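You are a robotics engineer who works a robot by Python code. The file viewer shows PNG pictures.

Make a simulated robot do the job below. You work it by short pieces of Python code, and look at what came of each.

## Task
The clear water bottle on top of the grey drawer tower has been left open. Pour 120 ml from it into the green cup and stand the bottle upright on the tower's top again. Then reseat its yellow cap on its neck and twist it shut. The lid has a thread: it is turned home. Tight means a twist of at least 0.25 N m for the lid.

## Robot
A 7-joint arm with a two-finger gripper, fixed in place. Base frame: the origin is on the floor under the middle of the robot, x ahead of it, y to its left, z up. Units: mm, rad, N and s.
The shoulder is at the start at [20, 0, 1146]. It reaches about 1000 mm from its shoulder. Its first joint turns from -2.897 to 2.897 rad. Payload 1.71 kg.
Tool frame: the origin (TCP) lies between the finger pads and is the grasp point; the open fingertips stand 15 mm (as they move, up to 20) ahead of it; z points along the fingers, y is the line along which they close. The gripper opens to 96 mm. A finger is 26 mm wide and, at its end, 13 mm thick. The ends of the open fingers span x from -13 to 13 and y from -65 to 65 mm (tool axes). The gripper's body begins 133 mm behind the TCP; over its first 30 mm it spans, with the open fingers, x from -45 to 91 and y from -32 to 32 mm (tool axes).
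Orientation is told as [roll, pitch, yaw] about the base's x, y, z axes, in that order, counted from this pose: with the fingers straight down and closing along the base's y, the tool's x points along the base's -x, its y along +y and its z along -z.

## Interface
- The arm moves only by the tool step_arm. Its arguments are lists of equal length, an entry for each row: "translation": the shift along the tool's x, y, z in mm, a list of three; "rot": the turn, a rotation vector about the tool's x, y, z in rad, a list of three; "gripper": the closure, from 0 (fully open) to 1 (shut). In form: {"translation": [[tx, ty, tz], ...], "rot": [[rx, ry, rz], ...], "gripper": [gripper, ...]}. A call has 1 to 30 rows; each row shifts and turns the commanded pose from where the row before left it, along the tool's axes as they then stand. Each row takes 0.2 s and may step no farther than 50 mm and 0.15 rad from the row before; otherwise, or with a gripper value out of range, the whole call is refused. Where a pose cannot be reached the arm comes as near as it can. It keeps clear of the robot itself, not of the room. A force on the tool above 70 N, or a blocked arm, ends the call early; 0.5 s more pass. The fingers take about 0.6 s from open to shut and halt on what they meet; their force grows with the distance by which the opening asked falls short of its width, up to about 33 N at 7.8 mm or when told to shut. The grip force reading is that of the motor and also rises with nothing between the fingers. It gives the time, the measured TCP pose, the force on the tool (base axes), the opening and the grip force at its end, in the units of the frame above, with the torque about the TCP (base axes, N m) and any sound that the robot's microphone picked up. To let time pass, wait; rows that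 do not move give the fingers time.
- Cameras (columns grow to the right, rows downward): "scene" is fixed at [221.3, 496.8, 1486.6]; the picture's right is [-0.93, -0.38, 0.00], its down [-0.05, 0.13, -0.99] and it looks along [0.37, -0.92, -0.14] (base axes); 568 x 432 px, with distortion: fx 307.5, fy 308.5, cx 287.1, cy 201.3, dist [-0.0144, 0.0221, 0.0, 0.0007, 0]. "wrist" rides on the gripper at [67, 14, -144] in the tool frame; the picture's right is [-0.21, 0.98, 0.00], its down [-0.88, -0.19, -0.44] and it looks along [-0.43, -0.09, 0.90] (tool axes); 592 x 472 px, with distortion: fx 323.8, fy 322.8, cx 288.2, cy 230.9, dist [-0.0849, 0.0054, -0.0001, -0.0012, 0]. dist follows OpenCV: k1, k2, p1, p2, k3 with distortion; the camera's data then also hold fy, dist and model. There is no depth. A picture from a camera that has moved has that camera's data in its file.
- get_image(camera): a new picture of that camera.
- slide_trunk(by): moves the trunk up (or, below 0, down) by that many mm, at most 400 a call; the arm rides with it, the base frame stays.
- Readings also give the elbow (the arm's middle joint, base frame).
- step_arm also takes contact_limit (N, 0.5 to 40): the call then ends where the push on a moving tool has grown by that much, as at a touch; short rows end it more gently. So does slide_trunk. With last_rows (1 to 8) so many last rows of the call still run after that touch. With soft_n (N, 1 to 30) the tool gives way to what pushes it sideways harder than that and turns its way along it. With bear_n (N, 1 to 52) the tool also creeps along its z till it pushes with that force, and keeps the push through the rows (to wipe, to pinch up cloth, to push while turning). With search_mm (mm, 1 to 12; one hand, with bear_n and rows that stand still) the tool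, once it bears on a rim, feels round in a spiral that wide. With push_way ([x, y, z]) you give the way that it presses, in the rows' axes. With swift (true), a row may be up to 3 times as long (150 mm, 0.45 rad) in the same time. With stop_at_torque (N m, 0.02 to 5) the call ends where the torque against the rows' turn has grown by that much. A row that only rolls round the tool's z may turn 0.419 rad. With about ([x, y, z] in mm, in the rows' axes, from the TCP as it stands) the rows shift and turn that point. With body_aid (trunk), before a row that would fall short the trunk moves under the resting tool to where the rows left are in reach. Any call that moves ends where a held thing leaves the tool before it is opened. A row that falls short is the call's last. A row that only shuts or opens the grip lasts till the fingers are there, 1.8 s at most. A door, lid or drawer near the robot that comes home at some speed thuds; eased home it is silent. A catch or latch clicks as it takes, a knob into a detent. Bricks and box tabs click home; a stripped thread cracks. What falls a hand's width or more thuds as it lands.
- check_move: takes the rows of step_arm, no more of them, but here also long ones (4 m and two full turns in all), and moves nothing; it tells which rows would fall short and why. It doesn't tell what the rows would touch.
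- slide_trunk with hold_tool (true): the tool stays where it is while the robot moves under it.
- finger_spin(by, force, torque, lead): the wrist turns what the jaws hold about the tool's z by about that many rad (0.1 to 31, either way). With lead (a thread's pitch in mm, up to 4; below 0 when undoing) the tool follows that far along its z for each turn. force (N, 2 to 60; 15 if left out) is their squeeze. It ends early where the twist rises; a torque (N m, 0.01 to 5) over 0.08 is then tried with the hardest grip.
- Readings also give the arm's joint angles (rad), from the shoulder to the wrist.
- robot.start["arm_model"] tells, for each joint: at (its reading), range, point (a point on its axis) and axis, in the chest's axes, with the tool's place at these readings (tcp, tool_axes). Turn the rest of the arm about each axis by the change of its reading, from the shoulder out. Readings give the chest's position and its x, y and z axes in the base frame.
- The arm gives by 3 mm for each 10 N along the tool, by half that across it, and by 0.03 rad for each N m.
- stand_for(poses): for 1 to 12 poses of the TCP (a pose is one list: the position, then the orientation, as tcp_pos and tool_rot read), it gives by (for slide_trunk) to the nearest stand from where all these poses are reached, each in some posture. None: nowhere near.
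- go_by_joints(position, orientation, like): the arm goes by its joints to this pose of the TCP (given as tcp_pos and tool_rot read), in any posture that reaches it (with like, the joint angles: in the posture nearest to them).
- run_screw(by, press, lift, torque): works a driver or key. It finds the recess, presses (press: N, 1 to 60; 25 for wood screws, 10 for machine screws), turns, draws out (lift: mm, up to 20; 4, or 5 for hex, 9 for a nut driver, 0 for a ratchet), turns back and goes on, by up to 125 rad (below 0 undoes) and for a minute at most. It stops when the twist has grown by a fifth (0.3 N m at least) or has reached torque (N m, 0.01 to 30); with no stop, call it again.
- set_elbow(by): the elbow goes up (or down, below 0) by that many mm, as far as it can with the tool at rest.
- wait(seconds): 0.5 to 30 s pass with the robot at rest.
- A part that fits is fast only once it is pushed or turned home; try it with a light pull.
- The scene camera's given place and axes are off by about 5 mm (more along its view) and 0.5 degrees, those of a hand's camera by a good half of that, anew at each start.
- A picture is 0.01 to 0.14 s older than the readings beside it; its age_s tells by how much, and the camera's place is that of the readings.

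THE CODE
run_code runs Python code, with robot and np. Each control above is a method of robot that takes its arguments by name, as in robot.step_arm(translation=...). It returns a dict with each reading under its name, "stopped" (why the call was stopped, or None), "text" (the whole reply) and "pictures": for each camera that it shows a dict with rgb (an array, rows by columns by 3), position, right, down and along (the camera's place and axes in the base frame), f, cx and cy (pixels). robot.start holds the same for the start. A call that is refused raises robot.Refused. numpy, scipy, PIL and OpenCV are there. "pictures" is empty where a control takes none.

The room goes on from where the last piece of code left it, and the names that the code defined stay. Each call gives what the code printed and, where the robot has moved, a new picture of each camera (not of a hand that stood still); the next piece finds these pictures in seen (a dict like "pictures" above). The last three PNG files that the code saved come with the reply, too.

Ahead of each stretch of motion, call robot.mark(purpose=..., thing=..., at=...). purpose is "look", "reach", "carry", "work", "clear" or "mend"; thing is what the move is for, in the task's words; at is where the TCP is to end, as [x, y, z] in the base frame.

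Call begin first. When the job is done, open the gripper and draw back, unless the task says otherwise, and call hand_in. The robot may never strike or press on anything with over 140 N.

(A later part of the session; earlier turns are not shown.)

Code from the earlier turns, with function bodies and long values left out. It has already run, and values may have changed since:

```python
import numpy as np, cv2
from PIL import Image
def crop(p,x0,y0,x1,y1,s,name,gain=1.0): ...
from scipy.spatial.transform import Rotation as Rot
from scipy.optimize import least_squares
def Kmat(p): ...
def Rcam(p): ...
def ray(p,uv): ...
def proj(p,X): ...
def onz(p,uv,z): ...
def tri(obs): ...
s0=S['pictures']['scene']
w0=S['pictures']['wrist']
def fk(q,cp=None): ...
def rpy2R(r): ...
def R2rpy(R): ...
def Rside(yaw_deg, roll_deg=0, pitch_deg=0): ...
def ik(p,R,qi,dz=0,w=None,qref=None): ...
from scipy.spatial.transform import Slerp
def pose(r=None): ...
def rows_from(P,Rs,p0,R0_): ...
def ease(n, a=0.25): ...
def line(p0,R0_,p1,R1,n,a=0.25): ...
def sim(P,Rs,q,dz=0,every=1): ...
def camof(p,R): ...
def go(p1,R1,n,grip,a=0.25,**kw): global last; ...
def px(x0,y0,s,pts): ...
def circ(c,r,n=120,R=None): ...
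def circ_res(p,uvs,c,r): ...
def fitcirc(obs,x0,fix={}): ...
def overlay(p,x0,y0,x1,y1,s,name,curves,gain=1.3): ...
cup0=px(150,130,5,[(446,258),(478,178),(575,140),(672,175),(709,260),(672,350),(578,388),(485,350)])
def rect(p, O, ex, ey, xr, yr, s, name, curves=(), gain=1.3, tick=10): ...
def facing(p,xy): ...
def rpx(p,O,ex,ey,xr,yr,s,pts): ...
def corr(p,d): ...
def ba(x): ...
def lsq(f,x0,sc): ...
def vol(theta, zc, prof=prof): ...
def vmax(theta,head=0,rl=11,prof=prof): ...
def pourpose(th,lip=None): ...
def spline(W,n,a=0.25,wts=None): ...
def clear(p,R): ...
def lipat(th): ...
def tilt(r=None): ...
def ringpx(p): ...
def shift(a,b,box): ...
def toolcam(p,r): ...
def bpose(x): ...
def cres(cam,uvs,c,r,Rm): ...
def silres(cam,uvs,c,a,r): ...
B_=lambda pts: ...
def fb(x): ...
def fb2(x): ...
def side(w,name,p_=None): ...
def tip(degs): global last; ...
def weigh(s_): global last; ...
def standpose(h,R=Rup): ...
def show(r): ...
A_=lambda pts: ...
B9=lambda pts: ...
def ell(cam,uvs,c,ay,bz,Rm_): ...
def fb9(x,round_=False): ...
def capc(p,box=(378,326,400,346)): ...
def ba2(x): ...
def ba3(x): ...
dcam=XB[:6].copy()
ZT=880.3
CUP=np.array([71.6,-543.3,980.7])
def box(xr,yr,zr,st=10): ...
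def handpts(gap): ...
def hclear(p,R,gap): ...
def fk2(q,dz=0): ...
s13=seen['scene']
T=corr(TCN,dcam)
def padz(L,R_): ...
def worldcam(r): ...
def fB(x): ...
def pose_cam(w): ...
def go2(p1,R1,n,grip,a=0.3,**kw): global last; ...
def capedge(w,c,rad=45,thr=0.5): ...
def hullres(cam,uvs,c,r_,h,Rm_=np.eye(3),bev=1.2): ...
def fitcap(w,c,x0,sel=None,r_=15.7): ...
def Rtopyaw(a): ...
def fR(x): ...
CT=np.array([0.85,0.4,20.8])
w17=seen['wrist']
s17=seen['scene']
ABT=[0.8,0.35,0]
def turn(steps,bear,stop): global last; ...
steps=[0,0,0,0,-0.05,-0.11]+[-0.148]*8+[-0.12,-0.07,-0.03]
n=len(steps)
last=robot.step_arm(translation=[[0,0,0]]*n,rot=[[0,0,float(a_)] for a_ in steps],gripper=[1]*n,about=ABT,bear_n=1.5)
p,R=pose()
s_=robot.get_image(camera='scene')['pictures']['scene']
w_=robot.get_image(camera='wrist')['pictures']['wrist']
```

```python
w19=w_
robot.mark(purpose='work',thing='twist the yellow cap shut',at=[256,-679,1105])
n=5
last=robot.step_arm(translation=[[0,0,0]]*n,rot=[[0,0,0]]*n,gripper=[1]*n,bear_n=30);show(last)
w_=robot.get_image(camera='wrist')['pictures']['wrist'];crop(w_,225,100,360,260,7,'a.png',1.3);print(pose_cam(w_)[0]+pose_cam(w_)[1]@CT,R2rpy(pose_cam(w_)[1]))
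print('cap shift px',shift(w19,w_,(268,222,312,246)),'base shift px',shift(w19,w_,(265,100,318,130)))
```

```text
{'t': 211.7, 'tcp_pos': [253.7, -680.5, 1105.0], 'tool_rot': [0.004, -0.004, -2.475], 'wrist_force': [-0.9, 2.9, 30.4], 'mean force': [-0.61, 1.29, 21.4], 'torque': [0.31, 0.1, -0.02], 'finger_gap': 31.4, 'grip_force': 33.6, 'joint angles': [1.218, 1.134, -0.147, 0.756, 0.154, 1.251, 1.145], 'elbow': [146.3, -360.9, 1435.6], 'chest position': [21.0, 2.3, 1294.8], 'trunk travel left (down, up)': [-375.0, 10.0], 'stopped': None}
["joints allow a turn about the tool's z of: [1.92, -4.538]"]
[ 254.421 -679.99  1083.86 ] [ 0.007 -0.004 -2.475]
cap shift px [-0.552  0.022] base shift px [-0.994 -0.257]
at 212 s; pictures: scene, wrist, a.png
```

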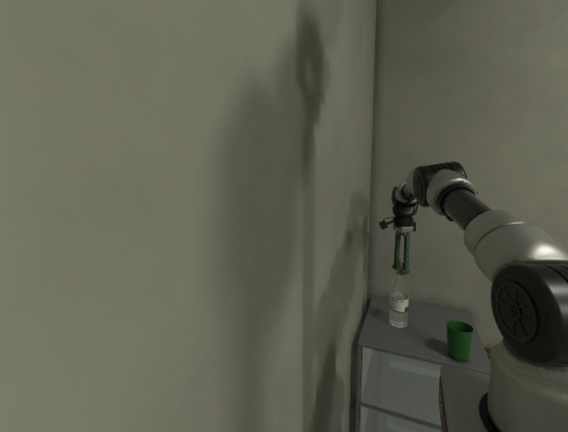

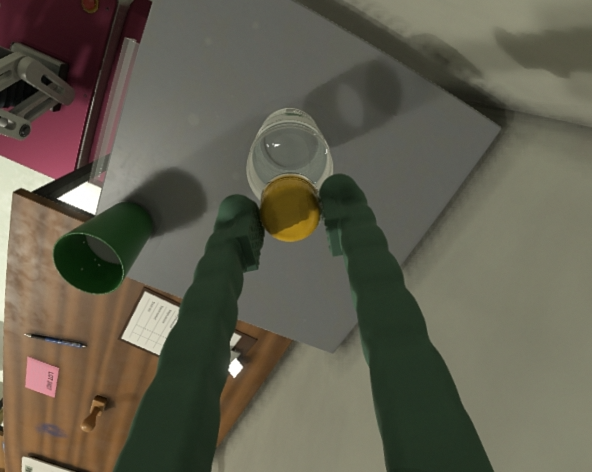

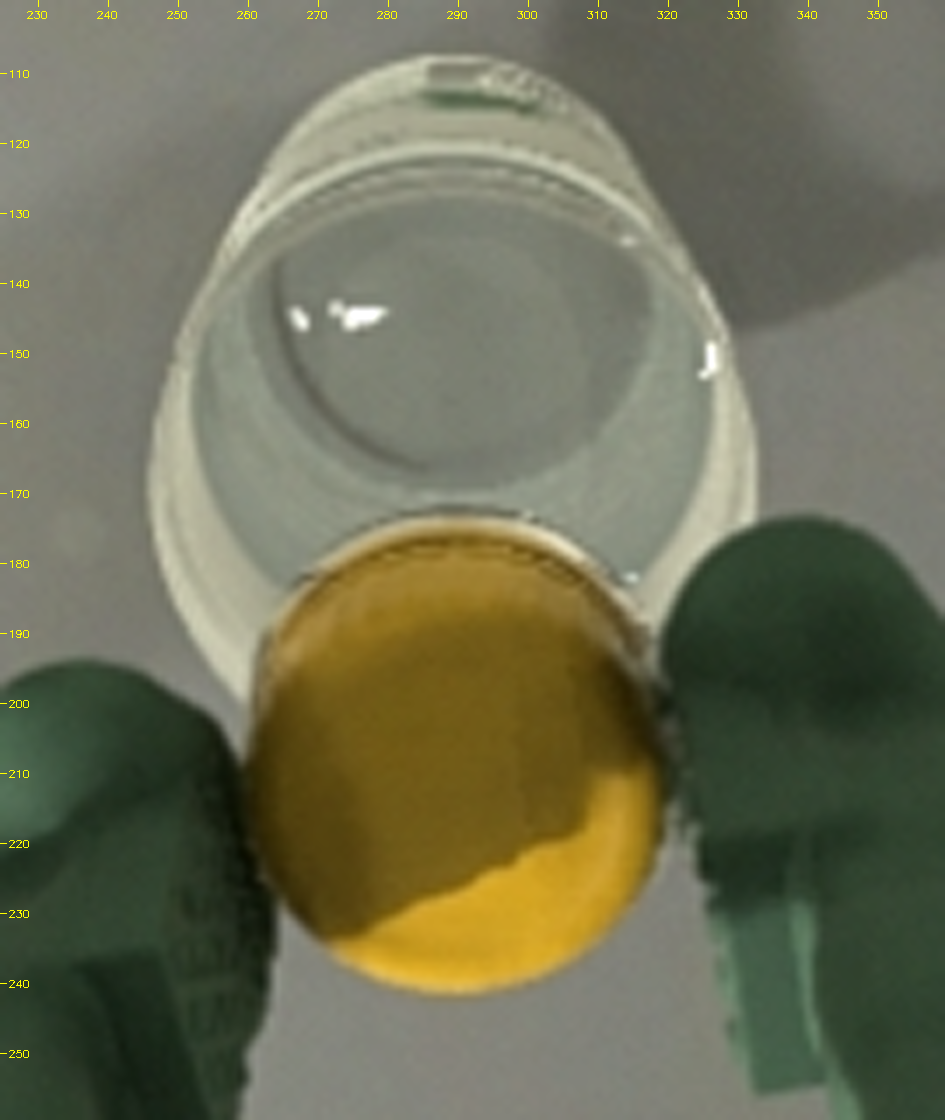

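```python
w20=w_
turn([0,0,0]+[0.035]*16,42,0.32)
s_=robot.get_image(camera='scene')['pictures']['scene'];crop(s_,380,245,425,335,11,'c.png',1.6)
w_=robot.get_image(camera='wrist')['pictures']['wrist'];crop(w_,225,100,360,260,7,'a.png',1.3);print(pose_cam(w_)[0]+pose_cam(w_)[1]@CT,R2rpy(pose_cam(w_)[1]))
```

```text
{'t': 214.8, 'tcp_pos': [255.7, -683.0, 1103.0], 'tool_rot': [0.02, -0.009, -2.615], 'wrist_force': [0.7, -1.9, 2.6], 'torque': [-0.13, -0.09, 0.0], 'finger_gap': 31.4, 'grip_force': 32.5, 'joint angles': [1.204, 1.117, -0.176, 0.791, 0.18, 1.218, 1.274], 'elbow': [151.9, -354.7, 1438.1], 'chest position': [21.1, 0.2, 1294.8], 'trunk travel left (down, up)': [-375.0, 10.0], 'stopped': 'stopped in row 8: the torque grew by the amount asked; the commanded pose is now the measured one'}
["joints allow a turn about the tool's z of: [1.92, -4.538]", 'stopped in row 8: the torque grew by the amount asked; the commanded pose is now the measured one']
cap rim [ 256.683 -683.372 1082.205] yaw [ 0.02  -0.009 -2.615]
[ 256.516 -680.478 1083.441] [ 0.026 -0.01  -2.614]
at 215 s; pictures: scene, wrist, c.png, a.png
```

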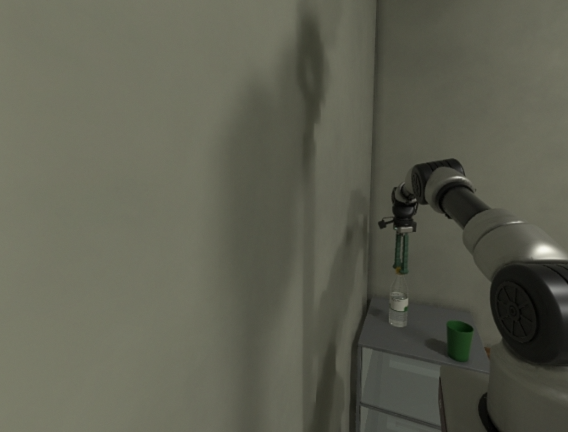

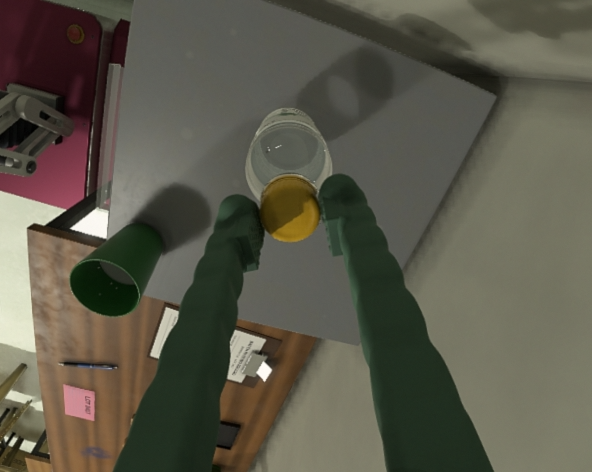

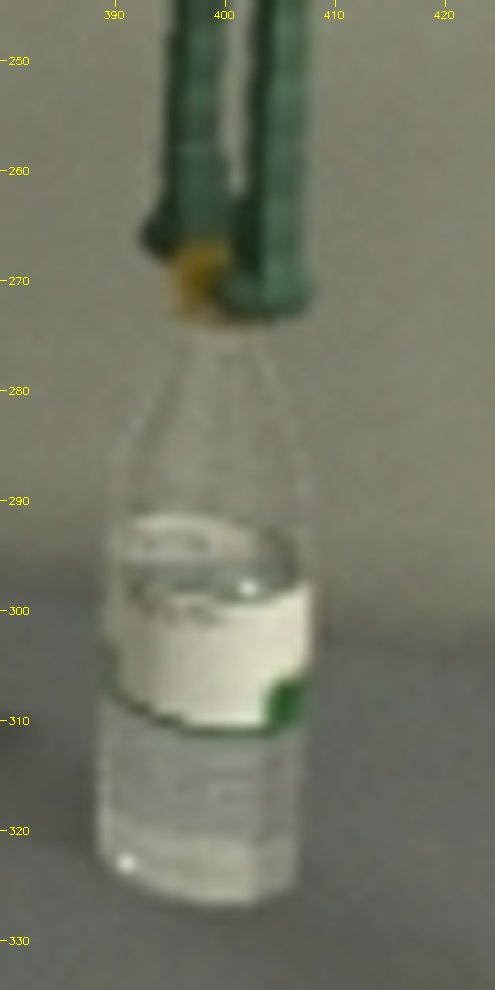

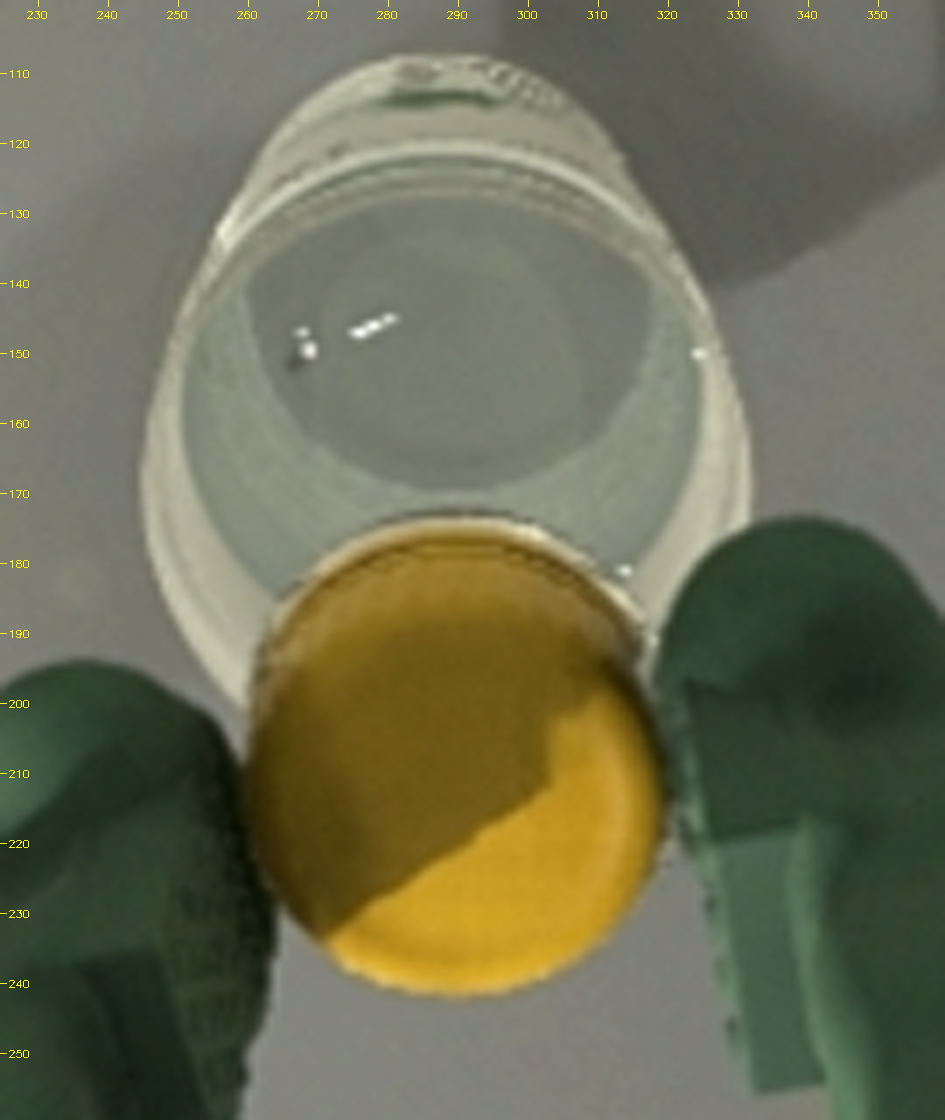

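```python
last=robot.wait(seconds=1.5);show(last)
w21=robot.get_image(camera='wrist')['pictures']['wrist'];s21=robot.get_image(camera='scene')['pictures']['scene']
P21,R21=pose_cam(w21);print(P21+R21@CT,R2rpy(R21))
print('scene base shift',shift(s17,s21,(384,316,412,332)),'cap px',shift(w19,w21,(268,234,312,248)))
def unroll(w,h0,h1):
    # unrolled view of the bottle's near side, in the tool frame
    Tw=dict(T);Tw['rgb']=w['rgb']
    s=least_squares(lambda x:circ_res(T,edge_base(w),[x[0],x[1],20.8+201],32),[1.,0.5],diff_step=None,x_scale=1,method='lm',max_nfev=60) if False else None
ims=[]
for w in(w19,w20,w21):
    im=cv2.resize(w['rgb'][100:135,255:325],None,fx=12,fy=12,interpolation=cv2.INTER_CUBIC);ims.append(np.clip(im*1.4,0,255).astype(np.uint8))
Image.fromarray(np.vstack(ims)).save('a.png')
crop(s21,380,245,425,335,11,'c.png',1.6)
ims=[]
for w in(w17,w19,w21):
    im=cv2.resize(w['rgb'][165:200,250:330],None,fx=11,fy=11,interpolation=cv2.INTER_CUBIC);ims.append(np.clip(im*1.5,0,255).astype(np.uint8))
Image.fromarray(np.vstack(ims)).save('b.png')
```

```text
{'t': 216.4, 'tcp_pos': [255.5, -682.9, 1103.0], 'tool_rot': [0.022, -0.009, -2.615], 'wrist_force': [0.5, -0.3, 5.0], 'mean force': [0.08, -0.89, 4.92], 'torque': [-0.04, 0.0, -0.01], 'finger_gap': 31.4, 'grip_force': 33.0, 'joint angles': [1.203, 1.115, -0.176, 0.796, 0.18, 1.213, 1.274], 'elbow': [149.2, -354.5, 1438.7], 'chest position': [20.7, 0.2, 1295.2], 'trunk travel left (down, up)': [-375.0, 10.0], 'stopped': None}
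[]
[ 257.147 -682.127 1082.992] [ 0.023 -0.012 -2.615]
scene base shift [-0.523 -0.647] cap px [-0.488  0.75 ]
at 216 s; pictures: scene, wrist, a.png, c.png, b.png
```

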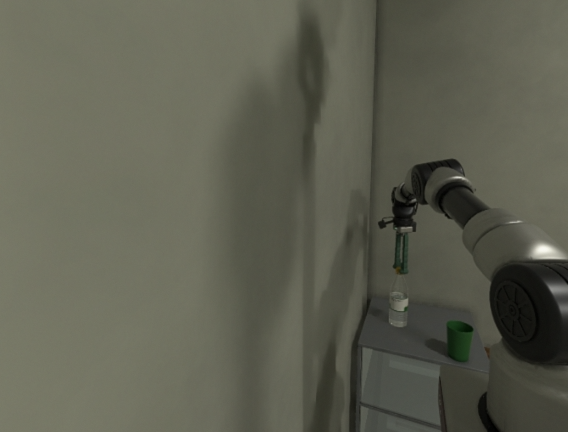

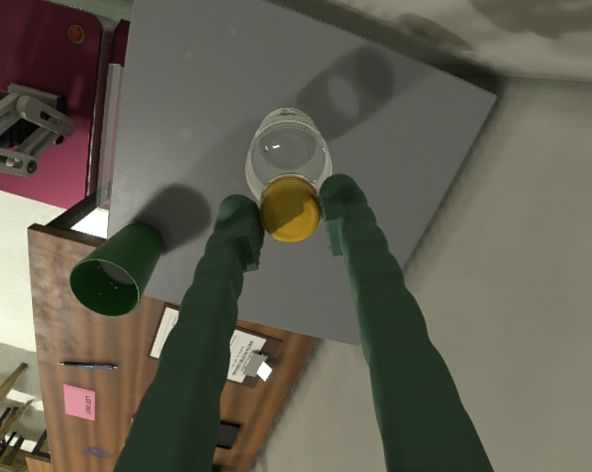

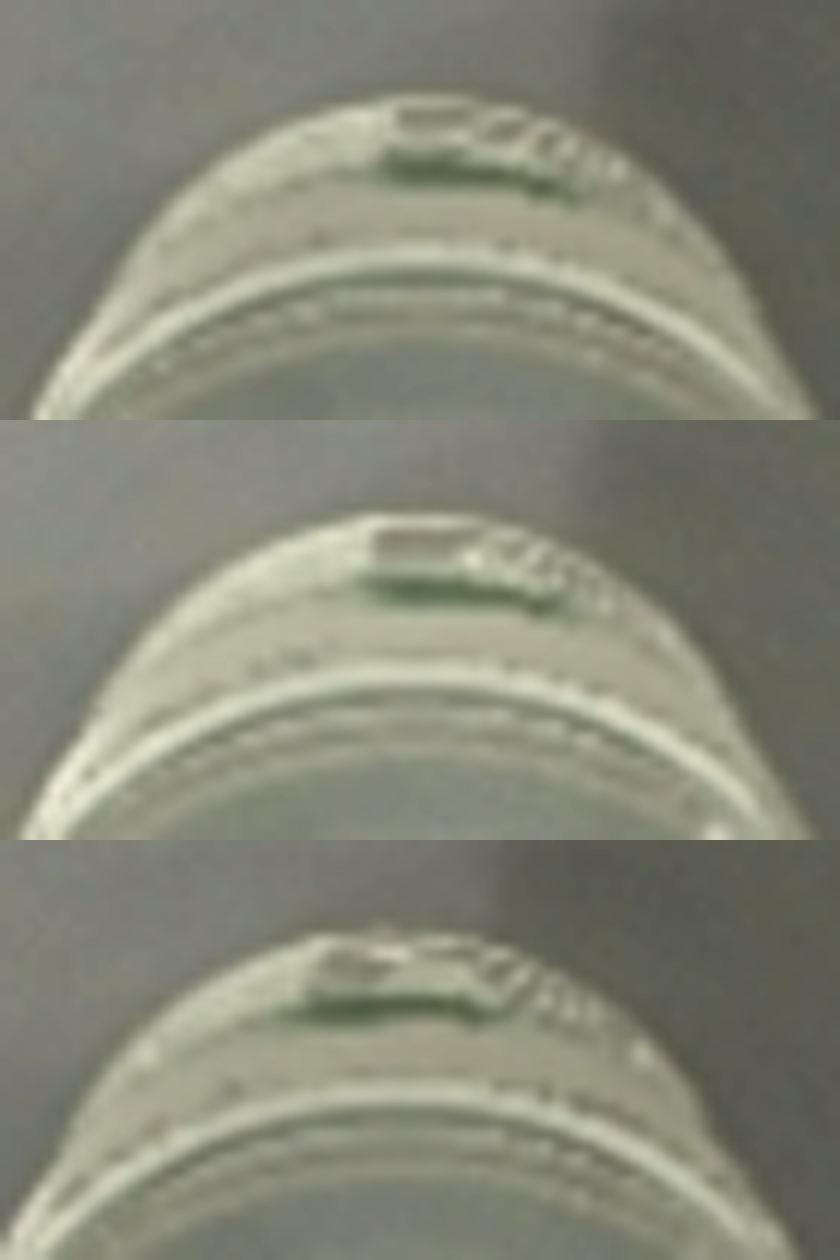

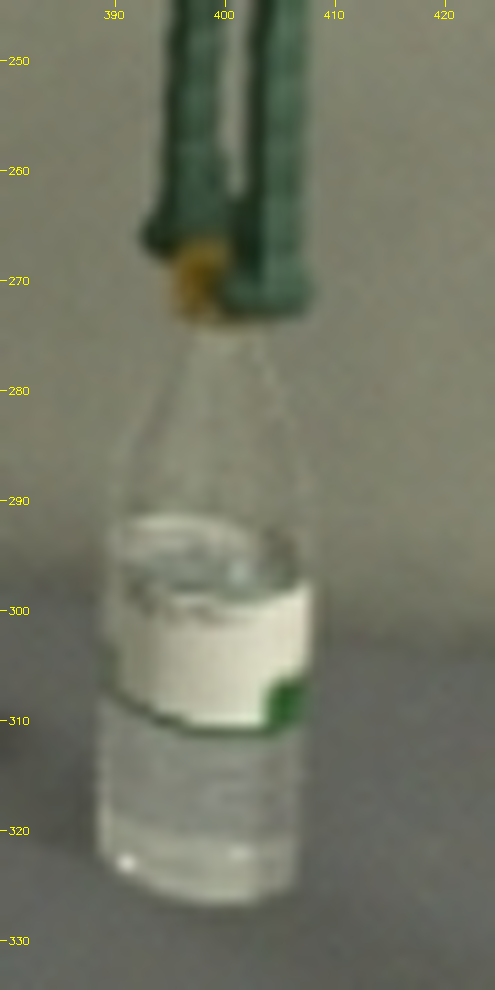

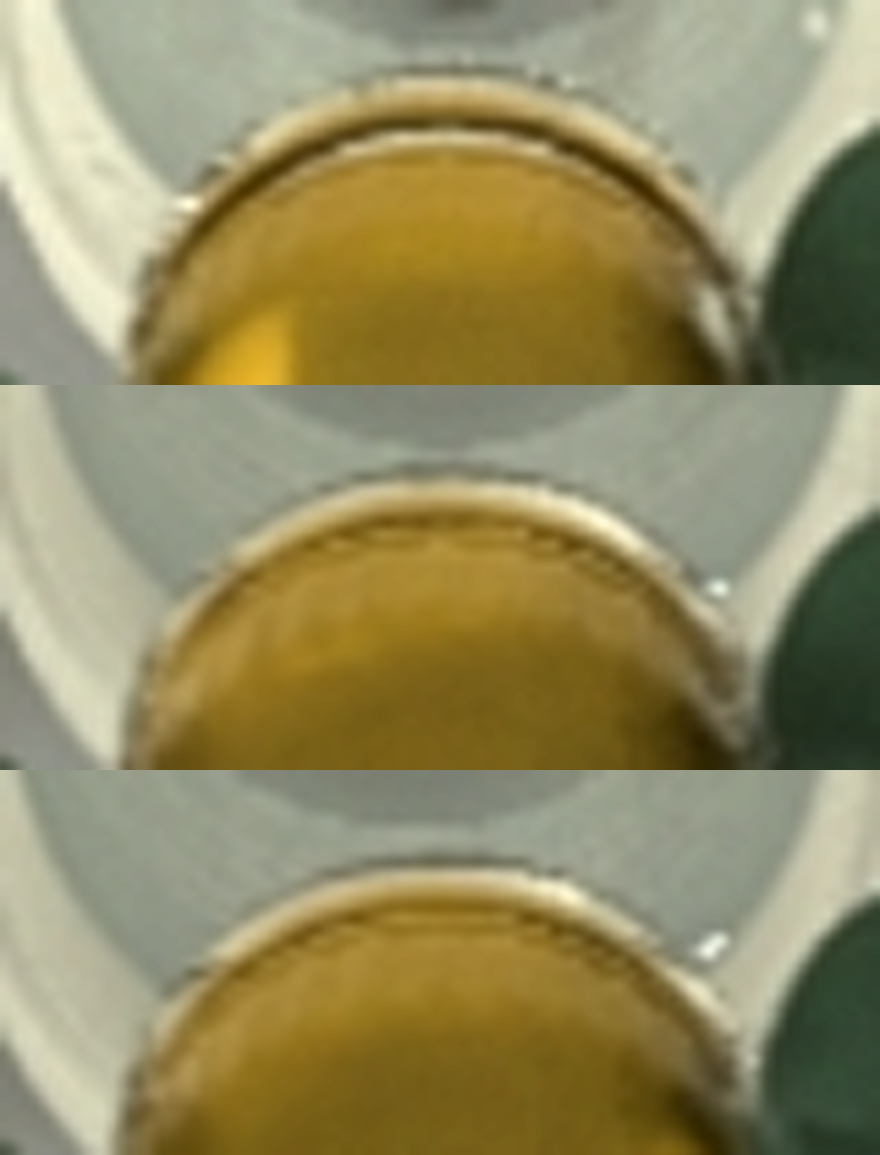

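```python
def baseedge(w):
    g=cv2.GaussianBlur(w['rgb'].astype(np.float32).mean(2),(0,0),0.6);out=[]
    for t in np.radians(np.arange(-135,-44,10)):
        rs_=np.arange(36,20,-0.1);u=289+rs_*np.cos(t);v=136+rs_*np.sin(t)
        val=cv2.remap(g,u[None].astype(np.float32),v[None].astype(np.float32),cv2.INTER_LINEAR)[0]
        d=np.gradient(val);k=np.argmax(d>0.7*d.max());k=k+np.argmax(d[k:k+12]);out.append((u[k],v[k]))
    return np.array(out)
for nm,w in(('seat',w17),('back',w19),('30N',w20),('now',w21)):
    E=baseedge(w);W_=corr(w,dcam)
    s=least_squares(lambda x:circ_res(W_,E,[x[0],x[1],ZT+3],32),[256,-680],diff_step=1e-5,loss='soft_l1',f_scale=0.4);P_,R_=pose_cam(w)
    print(nm,'base',s.x,np.std(s.fun).round(2),'cap',(P_+R_@CT),'tool z',R_[:,2]); BASE21=s.x
print('cup shift',shift(s13,s21,(440,315,478,365)),'tower shift',shift(s0,s21,(352,335,378,380)))
```

```text
seat base [ 254.924 -678.967] 0.32 cap [ 256.026 -679.226 1086.758] tool z [ 0.     0.002 -1.   ]
back base [ 255.275 -680.568] 0.25 cap [ 255.317 -679.597 1084.671] tool z [-0.    -0.002 -1.   ]
30N base [ 254.229 -681.121] 1.96 cap [ 254.421 -679.99  1083.86 ] tool z [ 0.001 -0.007 -1.   ]
now base [ 256.843 -684.712] 0.25 cap [ 257.147 -682.127 1082.992] tool z [ 0.001 -0.026 -1.   ]
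cup shift [0.009 0.03 ] tower shift [0.007 0.017]
at 216 s; pictures: none, as the robot has not moved
```

```python
Rl=Rot.from_rotvec([0.004,0,0]).as_matrix()@rpy2R([0,0,-2.615])
c0=P21+R21@CT;c1=np.array([257.2,-684.3,c0[2]+0.2])
sl=Slerp([0,1],Rot.from_matrix([R21,Rl]));fs=[0.3,0.7,1]
Rd=[sl(f).as_matrix() for f in fs];Pd=[c0+(c1-c0)*f-R_@CT for f,R_ in zip(fs,Rd)]
tr,ro=rows_from(Pd,Rd,P21,R21)
robot.mark(purpose='work',thing='twist the yellow cap shut',at=Pd[-1].tolist())
last=robot.step_arm(translation=tr,rot=ro,gripper=[1]*3);show(last)
w22=robot.get_image(camera='wrist')['pictures']['wrist']
turn([0]*5+[0.02]*5,45,0.48)
w23=robot.get_image(camera='wrist')['pictures']['wrist'];s23=robot.get_image(camera='scene')['pictures']['scene']
print('cap px',shift(w22,w23,(268,234,312,248)))
ims=[np.clip(cv2.resize(w['rgb'][100:135,255:325],None,fx=12,fy=12,interpolation=cv2.INTER_CUBIC)*1.4,0,255).astype(np.uint8) for w in(w22,w23)]
Image.fromarray(np.vstack(ims)).save('a.png');crop(s23,380,245,425,335,11,'c.png',1.6)
```

```text
{'t': 217.3, 'tcp_pos': [256.5, -685.2, 1105.8], 'tool_rot': [0.001, 0.003, -2.612], 'wrist_force': [0.4, 0.2, 4.1], 'torque': [-0.3, -0.05, 0.03], 'finger_gap': 31.4, 'grip_force': 32.8, 'joint angles': [1.216, 1.159, -0.173, 0.702, 0.183, 1.288, 1.278], 'elbow': [148.8, -360.9, 1422.3], 'chest position': [20.8, -0.1, 1295.2], 'trunk travel left (down, up)': [-375.0, 10.0], 'stopped': None}
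["joints allow a turn about the tool's z of: [1.745, -4.538]"]
{'t': 220.0, 'tcp_pos': [257.4, -684.3, 1105.1], 'tool_rot': [0.004, 0.0, -2.7], 'wrist_force': [-0.4, 3.6, 44.0], 'torque': [0.0, -0.05, 0.2], 'finger_gap': 31.4, 'grip_force': 33.0, 'joint angles': [1.21, 1.175, -0.188, 0.677, 0.199, 1.297, 1.363], 'elbow': [153.0, -364.3, 1418.5], 'chest position': [19.6, 2.8, 1296.5], 'trunk travel left (down, up)': [-375.0, 10.0], 'stopped': None}
["joints allow a turn about the tool's z of: [1.745, -4.712]"]
cap rim [ 258.375 -684.374 1084.302] yaw [ 0.004  0.    -2.7  ]
cap px [-0.061  0.215]
at 220 s; pictures: scene, wrist, a.png, c.png
```

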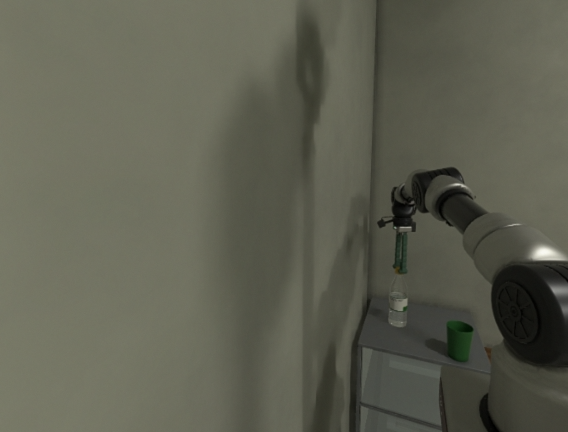

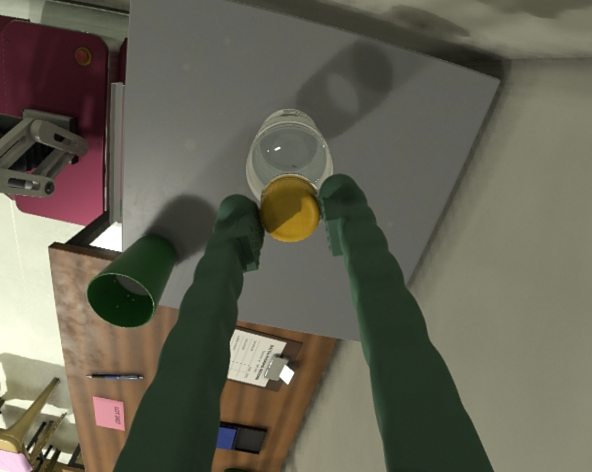

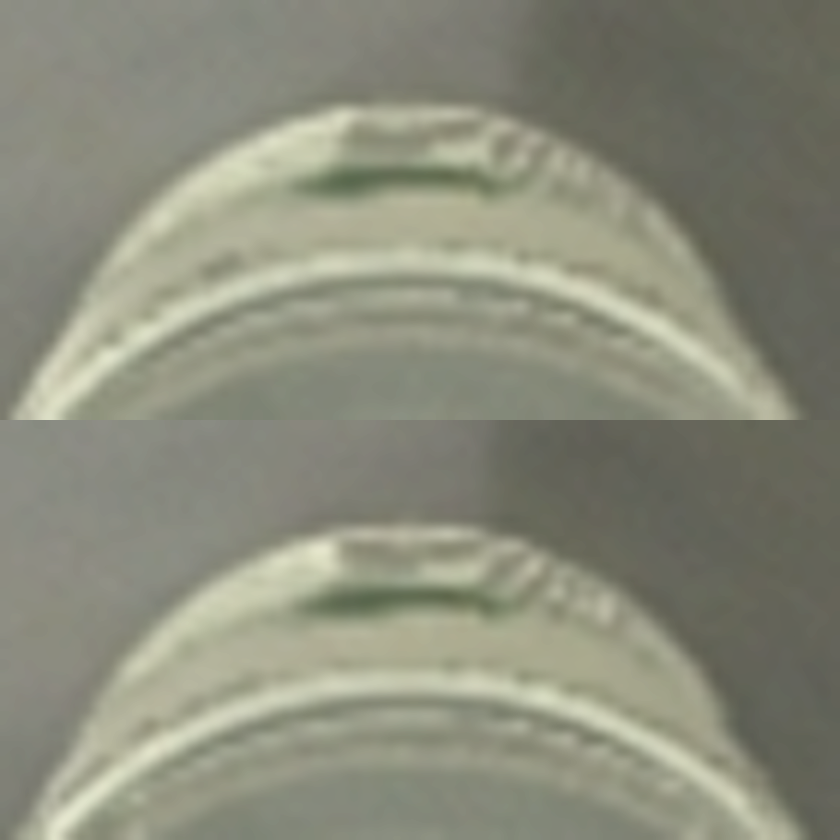

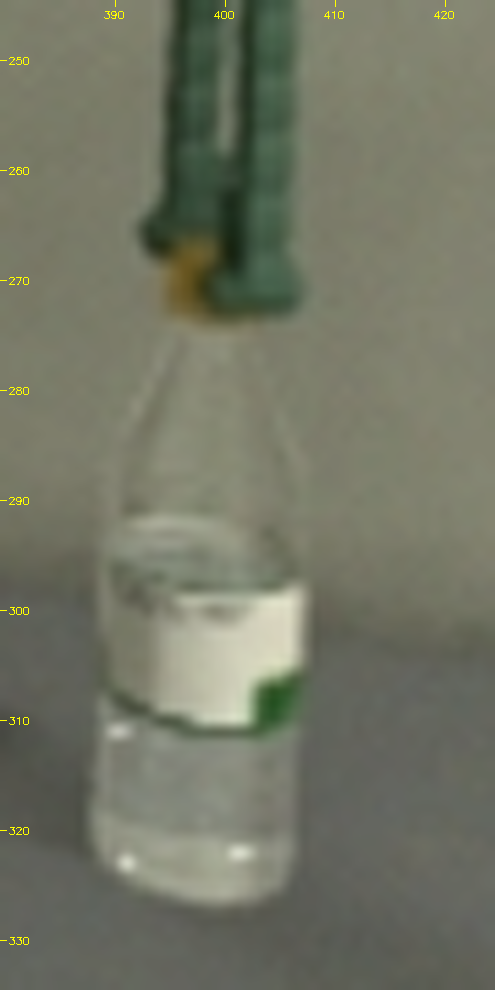

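```python
tz=[]
for i in range(3):
    last=robot.wait(seconds=0.5);tz.append(last['torque'][2]);print(last['torque'],last['mean force'])
base=float(np.mean(tz));print(base)
turn([0.04]*4,45,max(0.05,round(0.34-base,3)))
w24=robot.get_image(camera='wrist')['pictures']['wrist'];s24=robot.get_image(camera='scene')['pictures']['scene']
print('cap px',shift(w22,w24,(268,234,312,248)))
ims=[np.clip(cv2.resize(w['rgb'][100:135,255:325],None,fx=12,fy=12,interpolation=cv2.INTER_CUBIC)*1.4,0,255).astype(np.uint8) for w in(w23,w24)]
Image.fromarray(np.vstack(ims)).save('a.png');crop(s24,380,245,425,335,11,'c.png',1.6)
```

```text
[0.04, -0.07, 0.13] [-0.35, 3.46, 44.42]
[0.02, -0.04, 0.1] [-0.32, 3.78, 44.0]
[0.03, -0.06, 0.06] [-0.55, 3.35, 44.3]
0.09666666666666668
{'t': 223.5, 'tcp_pos': [257.3, -684.4, 1103.4], 'tool_rot': [0.008, 0.004, -2.862], 'wrist_force': [1.1, 0.1, 43.3], 'torque': [-0.01, -0.08, 0.28], 'finger_gap': 31.4, 'grip_force': 33.0, 'joint angles': [1.203, 1.171, -0.215, 0.689, 0.225, 1.286, 1.511], 'elbow': [152.9, -363.1, 1419.3], 'chest position': [19.9, 2.8, 1296.5], 'trunk travel left (down, up)': [-375.0, 10.0], 'stopped': None}
["joints allow a turn about the tool's z of: [1.571, -4.887]"]
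cap rim [ 258.353 -684.687 1082.607] yaw [ 0.008  0.004 -2.862]
cap px [-0.047  0.28 ]
at 224 s; pictures: scene, wrist, a.png, c.png
```

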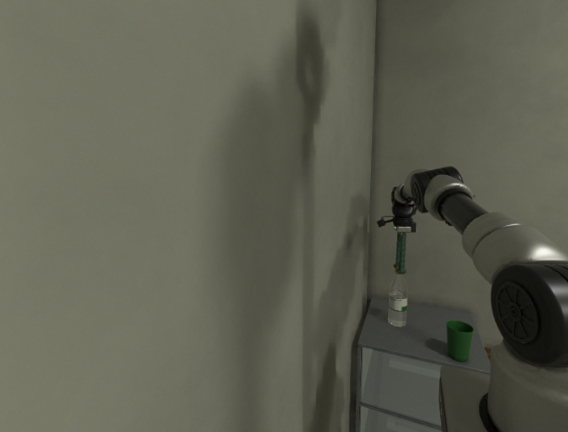

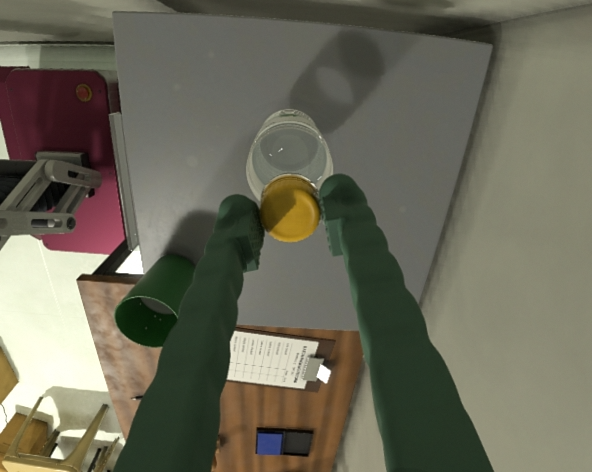

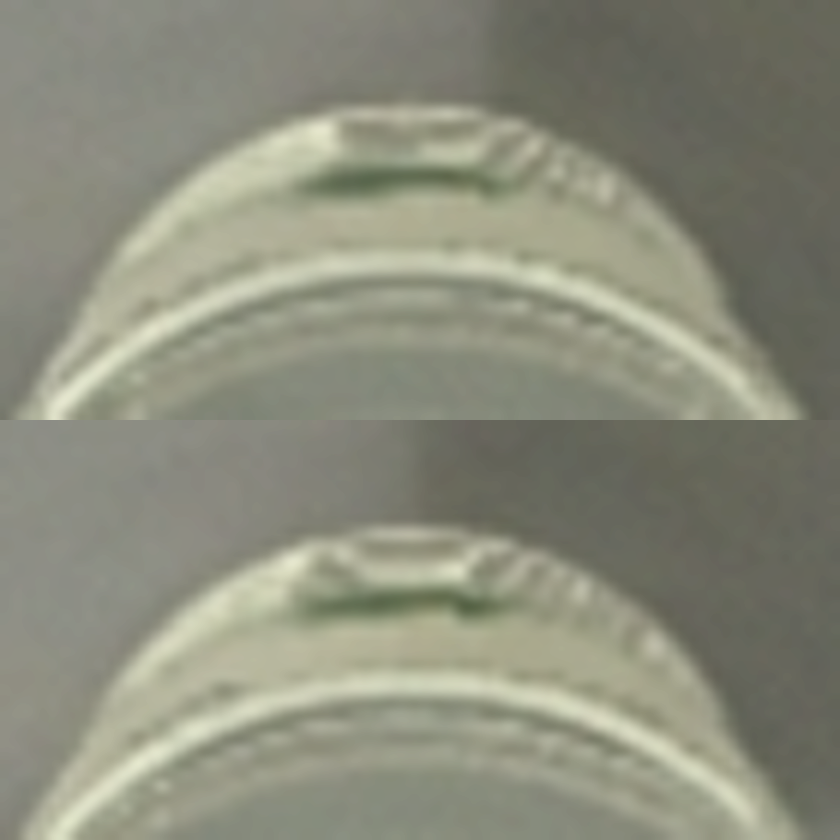

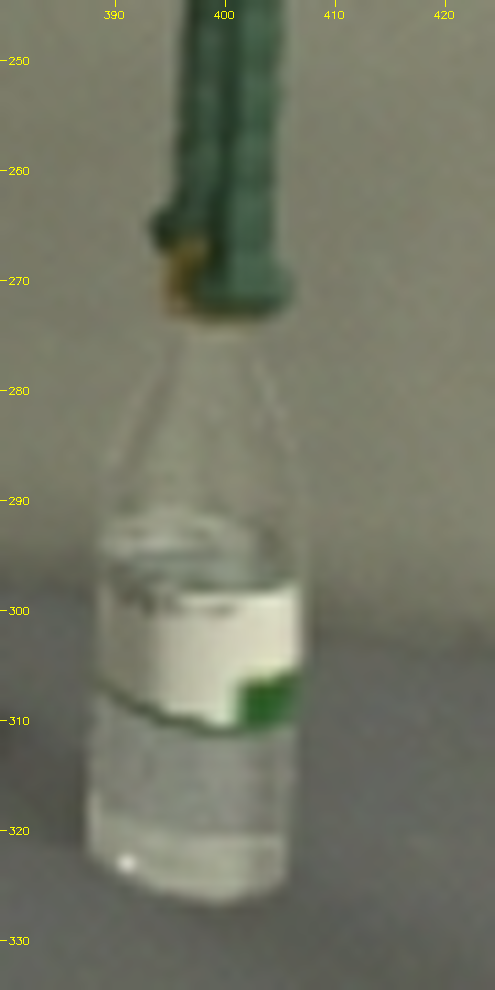

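```python
END=[215,-590,1195]
robot.mark(purpose='clear',thing='yellow cap',at=END)
last=robot.step_arm(translation=[[0,0,0]]*6,rot=[[0,0,0]]*6,gripper=[1]*6,bear_n=1.5);show(last)
assert last['wrist_force'][2]<8
last=robot.step_arm(translation=[[0,0,0]]*2,rot=[[0,0,0]]*2,gripper=[0.55,0.25]);show(last)
w25=robot.get_image(camera='wrist')['pictures']['wrist'];crop(w25,200,90,385,270,5,'a.png',1.3)
```

```text
{'t': 224.9, 'tcp_pos': [255.9, -684.8, 1103.8], 'tool_rot': [-0.006, 0.0, -2.87], 'wrist_force': [0.2, -1.1, 0.8], 'mean force': [1.55, -0.61, 12.75], 'torque': [-0.2, -0.14, 0.01], 'finger_gap': 31.4, 'grip_force': 33.0, 'joint angles': [1.201, 1.162, -0.218, 0.698, 0.225, 1.297, 1.52], 'elbow': [151.6, -362.2, 1418.9], 'chest position': [21.7, -0.9, 1295.3], 'trunk travel left (down, up)': [-375.0, 10.0], 'stopped': None}
["joints allow a turn about the tool's z of: [1.571, -4.887]"]
{'t': 225.9, 'tcp_pos': [256.4, -684.6, 1103.5], 'tool_rot': [-0.014, -0.002, -2.871], 'wrist_force': [-0.3, 0.6, -0.4], 'mean force': [0.41, -0.12, -0.15], 'torque': [0.0, 0.01, 0.0], 'finger_gap': 72.2, 'grip_force': 0.1, 'joint angles': [1.201, 1.173, -0.22, 0.677, 0.223, 1.316, 1.525], 'elbow': [154.4, -360.5, 1415.9], 'chest position': [21.7, -1.0, 1295.3], 'trunk travel left (down, up)': [-375.0, 10.0], 'stopped': None}
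["joints allow a turn about the tool's z of: [1.571, -4.887]"]
at 226 s; pictures: scene, wrist, a.png
```

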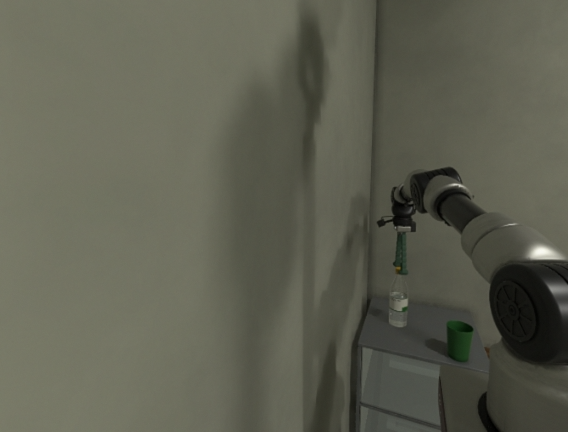

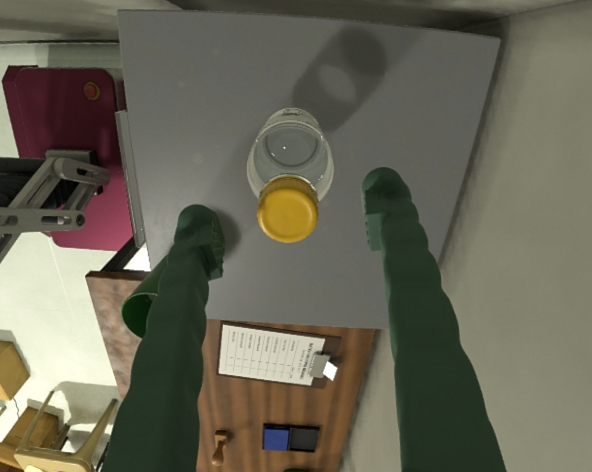

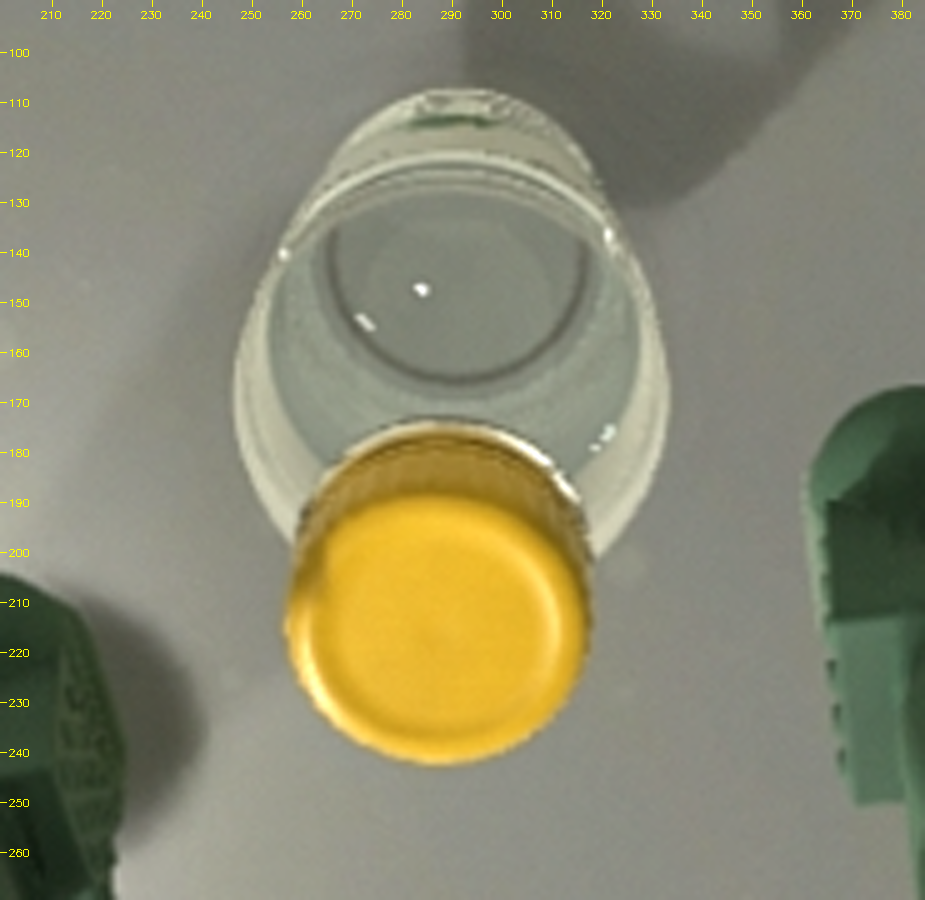

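```python
pa,Ra=pose_cam(w25);END=np.array([185,-560,1200.])
Q=spline([pa,pa+[-1,3,32],[232,-640,1180],END],12,0.3)
tr,ro=rows_from(list(Q),[Ra]*12,pa,Ra)
c_=robot.check_move(translation=tr,rot=ro,gripper=[0]*12)['text'];print(c_);assert c_=='every row is in reach'
robot.mark(purpose='clear',thing='clear water bottle',at=END.tolist())
last=robot.step_arm(translation=tr,rot=ro,gripper=[0]*12);show(last)
wf=robot.get_image(camera='wrist')['pictures']['wrist'];sf=robot.get_image(camera='scene')['pictures']['scene']
c=proj(corr(wf,dcam),CUP)[0].astype(int);crop(wf,c[0]-60,c[1]-80,c[0]+60,c[1]+50,8,'a.png',1.7)
crop(sf,350,250,510,400,7,'b.png',1.6)
print('cup shift',shift(s0,sf,(443,315,474,365)))
```

```text
every row is in reach
{'t': 229.3, 'tcp_pos': [181.7, -559.9, 1200.8], 'tool_rot': [-0.01, 0.002, -2.873], 'wrist_force': [0.8, 0.5, -0.2], 'torque': [-0.01, 0.02, 0.02], 'finger_gap': 95.6, 'grip_force': 0.0, 'joint angles': [1.164, 0.648, -0.265, 1.464, 0.202, 1.065, 1.395], 'elbow': [117.2, -253.8, 1595.1], 'chest position': [21.7, -1.0, 1295.3], 'trunk travel left (down, up)': [-375.0, 10.0], 'stopped': None}
["joints allow a turn about the tool's z of: [2.094, -5.236]"]
cup shift [-0.005 -0.01 ]
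at 229 s; pictures: scene, wrist, a.png, b.png
```

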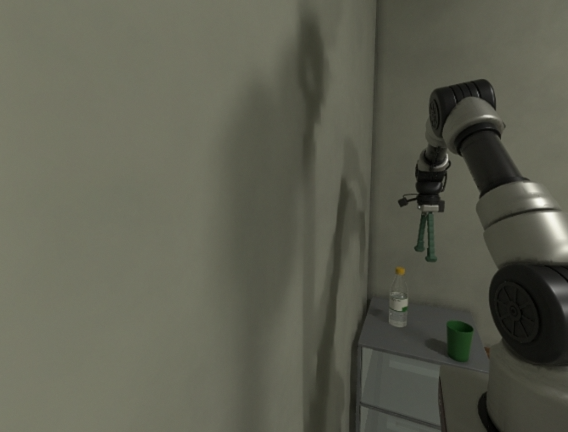

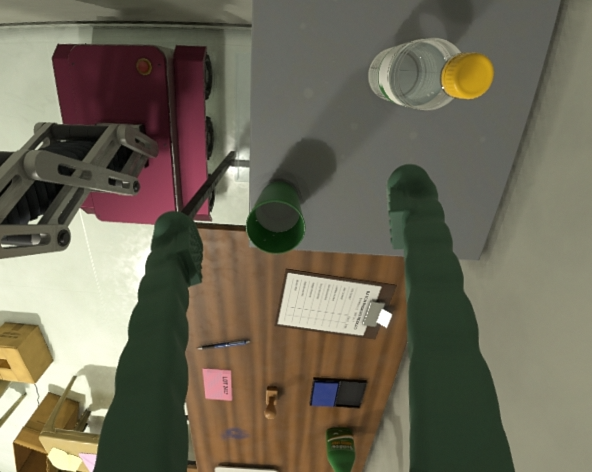

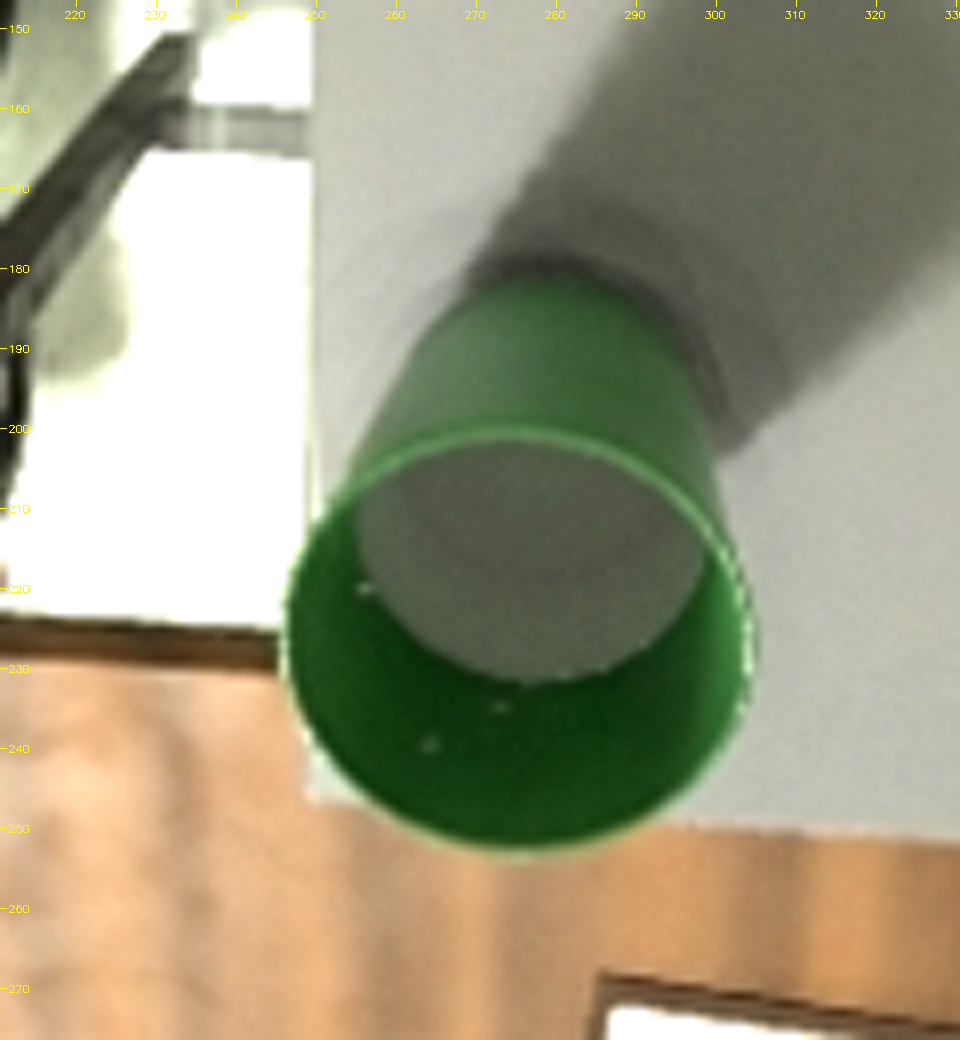

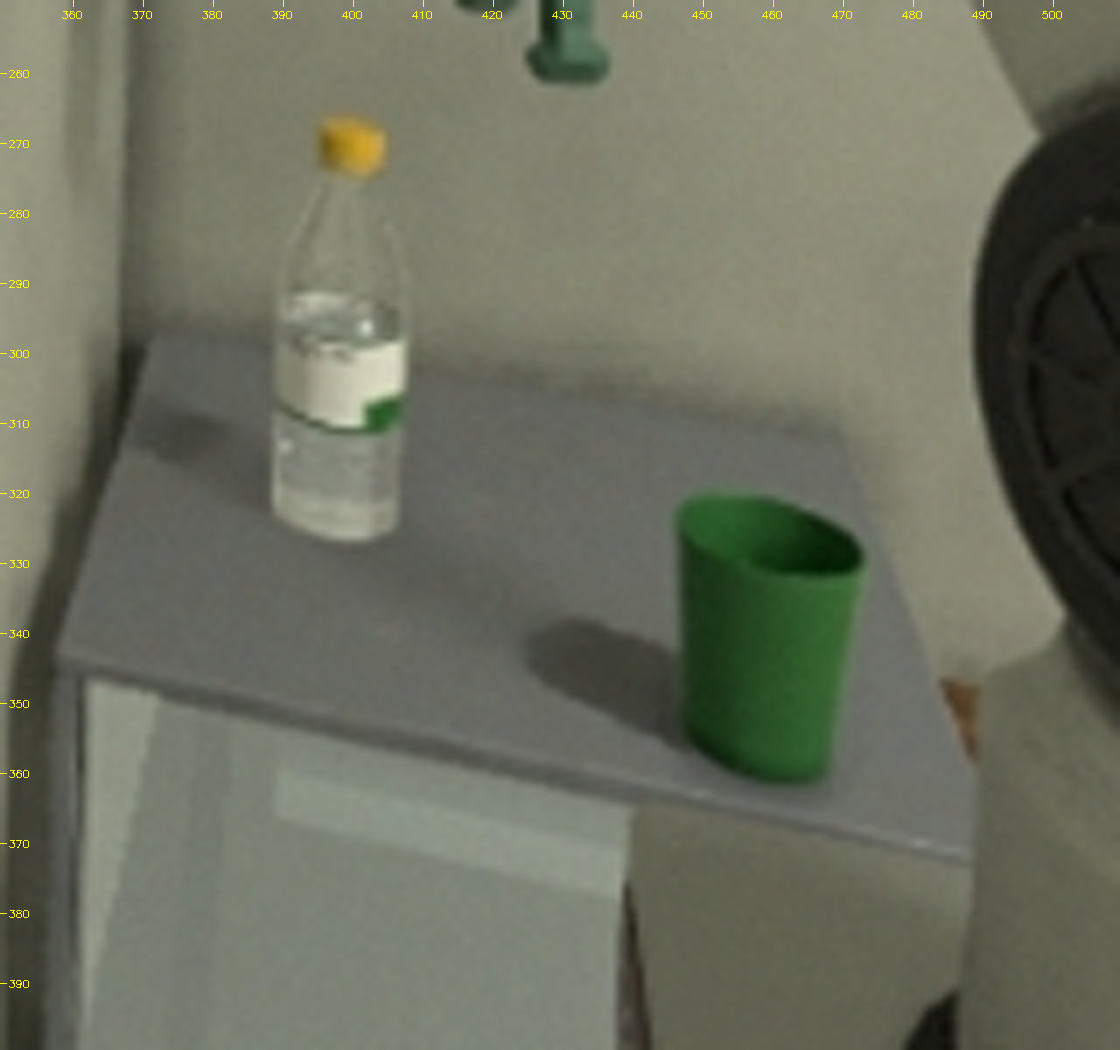

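```python
WF=corr(wf,dcam);X0,Y0=c[0]-60,c[1]-80
rim=px(X0,Y0,8,[(279,640),(300,555),(380,465),(510,424),(640,455),(730,540),(757,640),(730,740),(640,825),(520,857),(390,825),(305,740)])
wl=px(X0,Y0,8,[(356,520),(370,585),(420,642),(480,674),(540,684),(610,668),(670,625),(703,560)])
xr_,e=fitcirc([(WF,rim)],[71,-543,980.7,36.8],{2:980.7});print('rim',xr_,e)
xw,e=fitcirc([(WF,wl)],[xr_[0],xr_[1],928,31],{0:xr_[0],1:xr_[1]});print('water',xw,e)
fl=px(150,130,5,[(518,180),(535,222),(575,248),(605,252),(650,235),(678,200)])
W0=corr(w0,dcam);xr0,_=fitcirc([(W0,cup0)],[71,-543,980.7,36.8],{2:980.7})
xf,e=fitcirc([(W0,fl)],[xr0[0],xr0[1],884,27],{0:xr0[0],1:xr0[1]});print('floor',xf,e)
for zf in(xf[2],883.5):
    h=xw[2]-zf;print('ml',np.pi*h/3*(xw[3]**2+xw[3]*xf[3]+xf[3]**2)/1000)
```

```text
rim [  72.143 -547.299  980.7     37.202] 0.3287388921496285
water [  72.143 -547.299  931.708   30.318] 0.11630572276350497
floor [  72.066 -543.619  878.65    27.772] 0.18433128772517524
ml 140.7080752169609
ml 127.84614765930706
at 229 s; pictures: none, as the robot has not moved
```

Request:
hand_in()

```text
Handed in.
```

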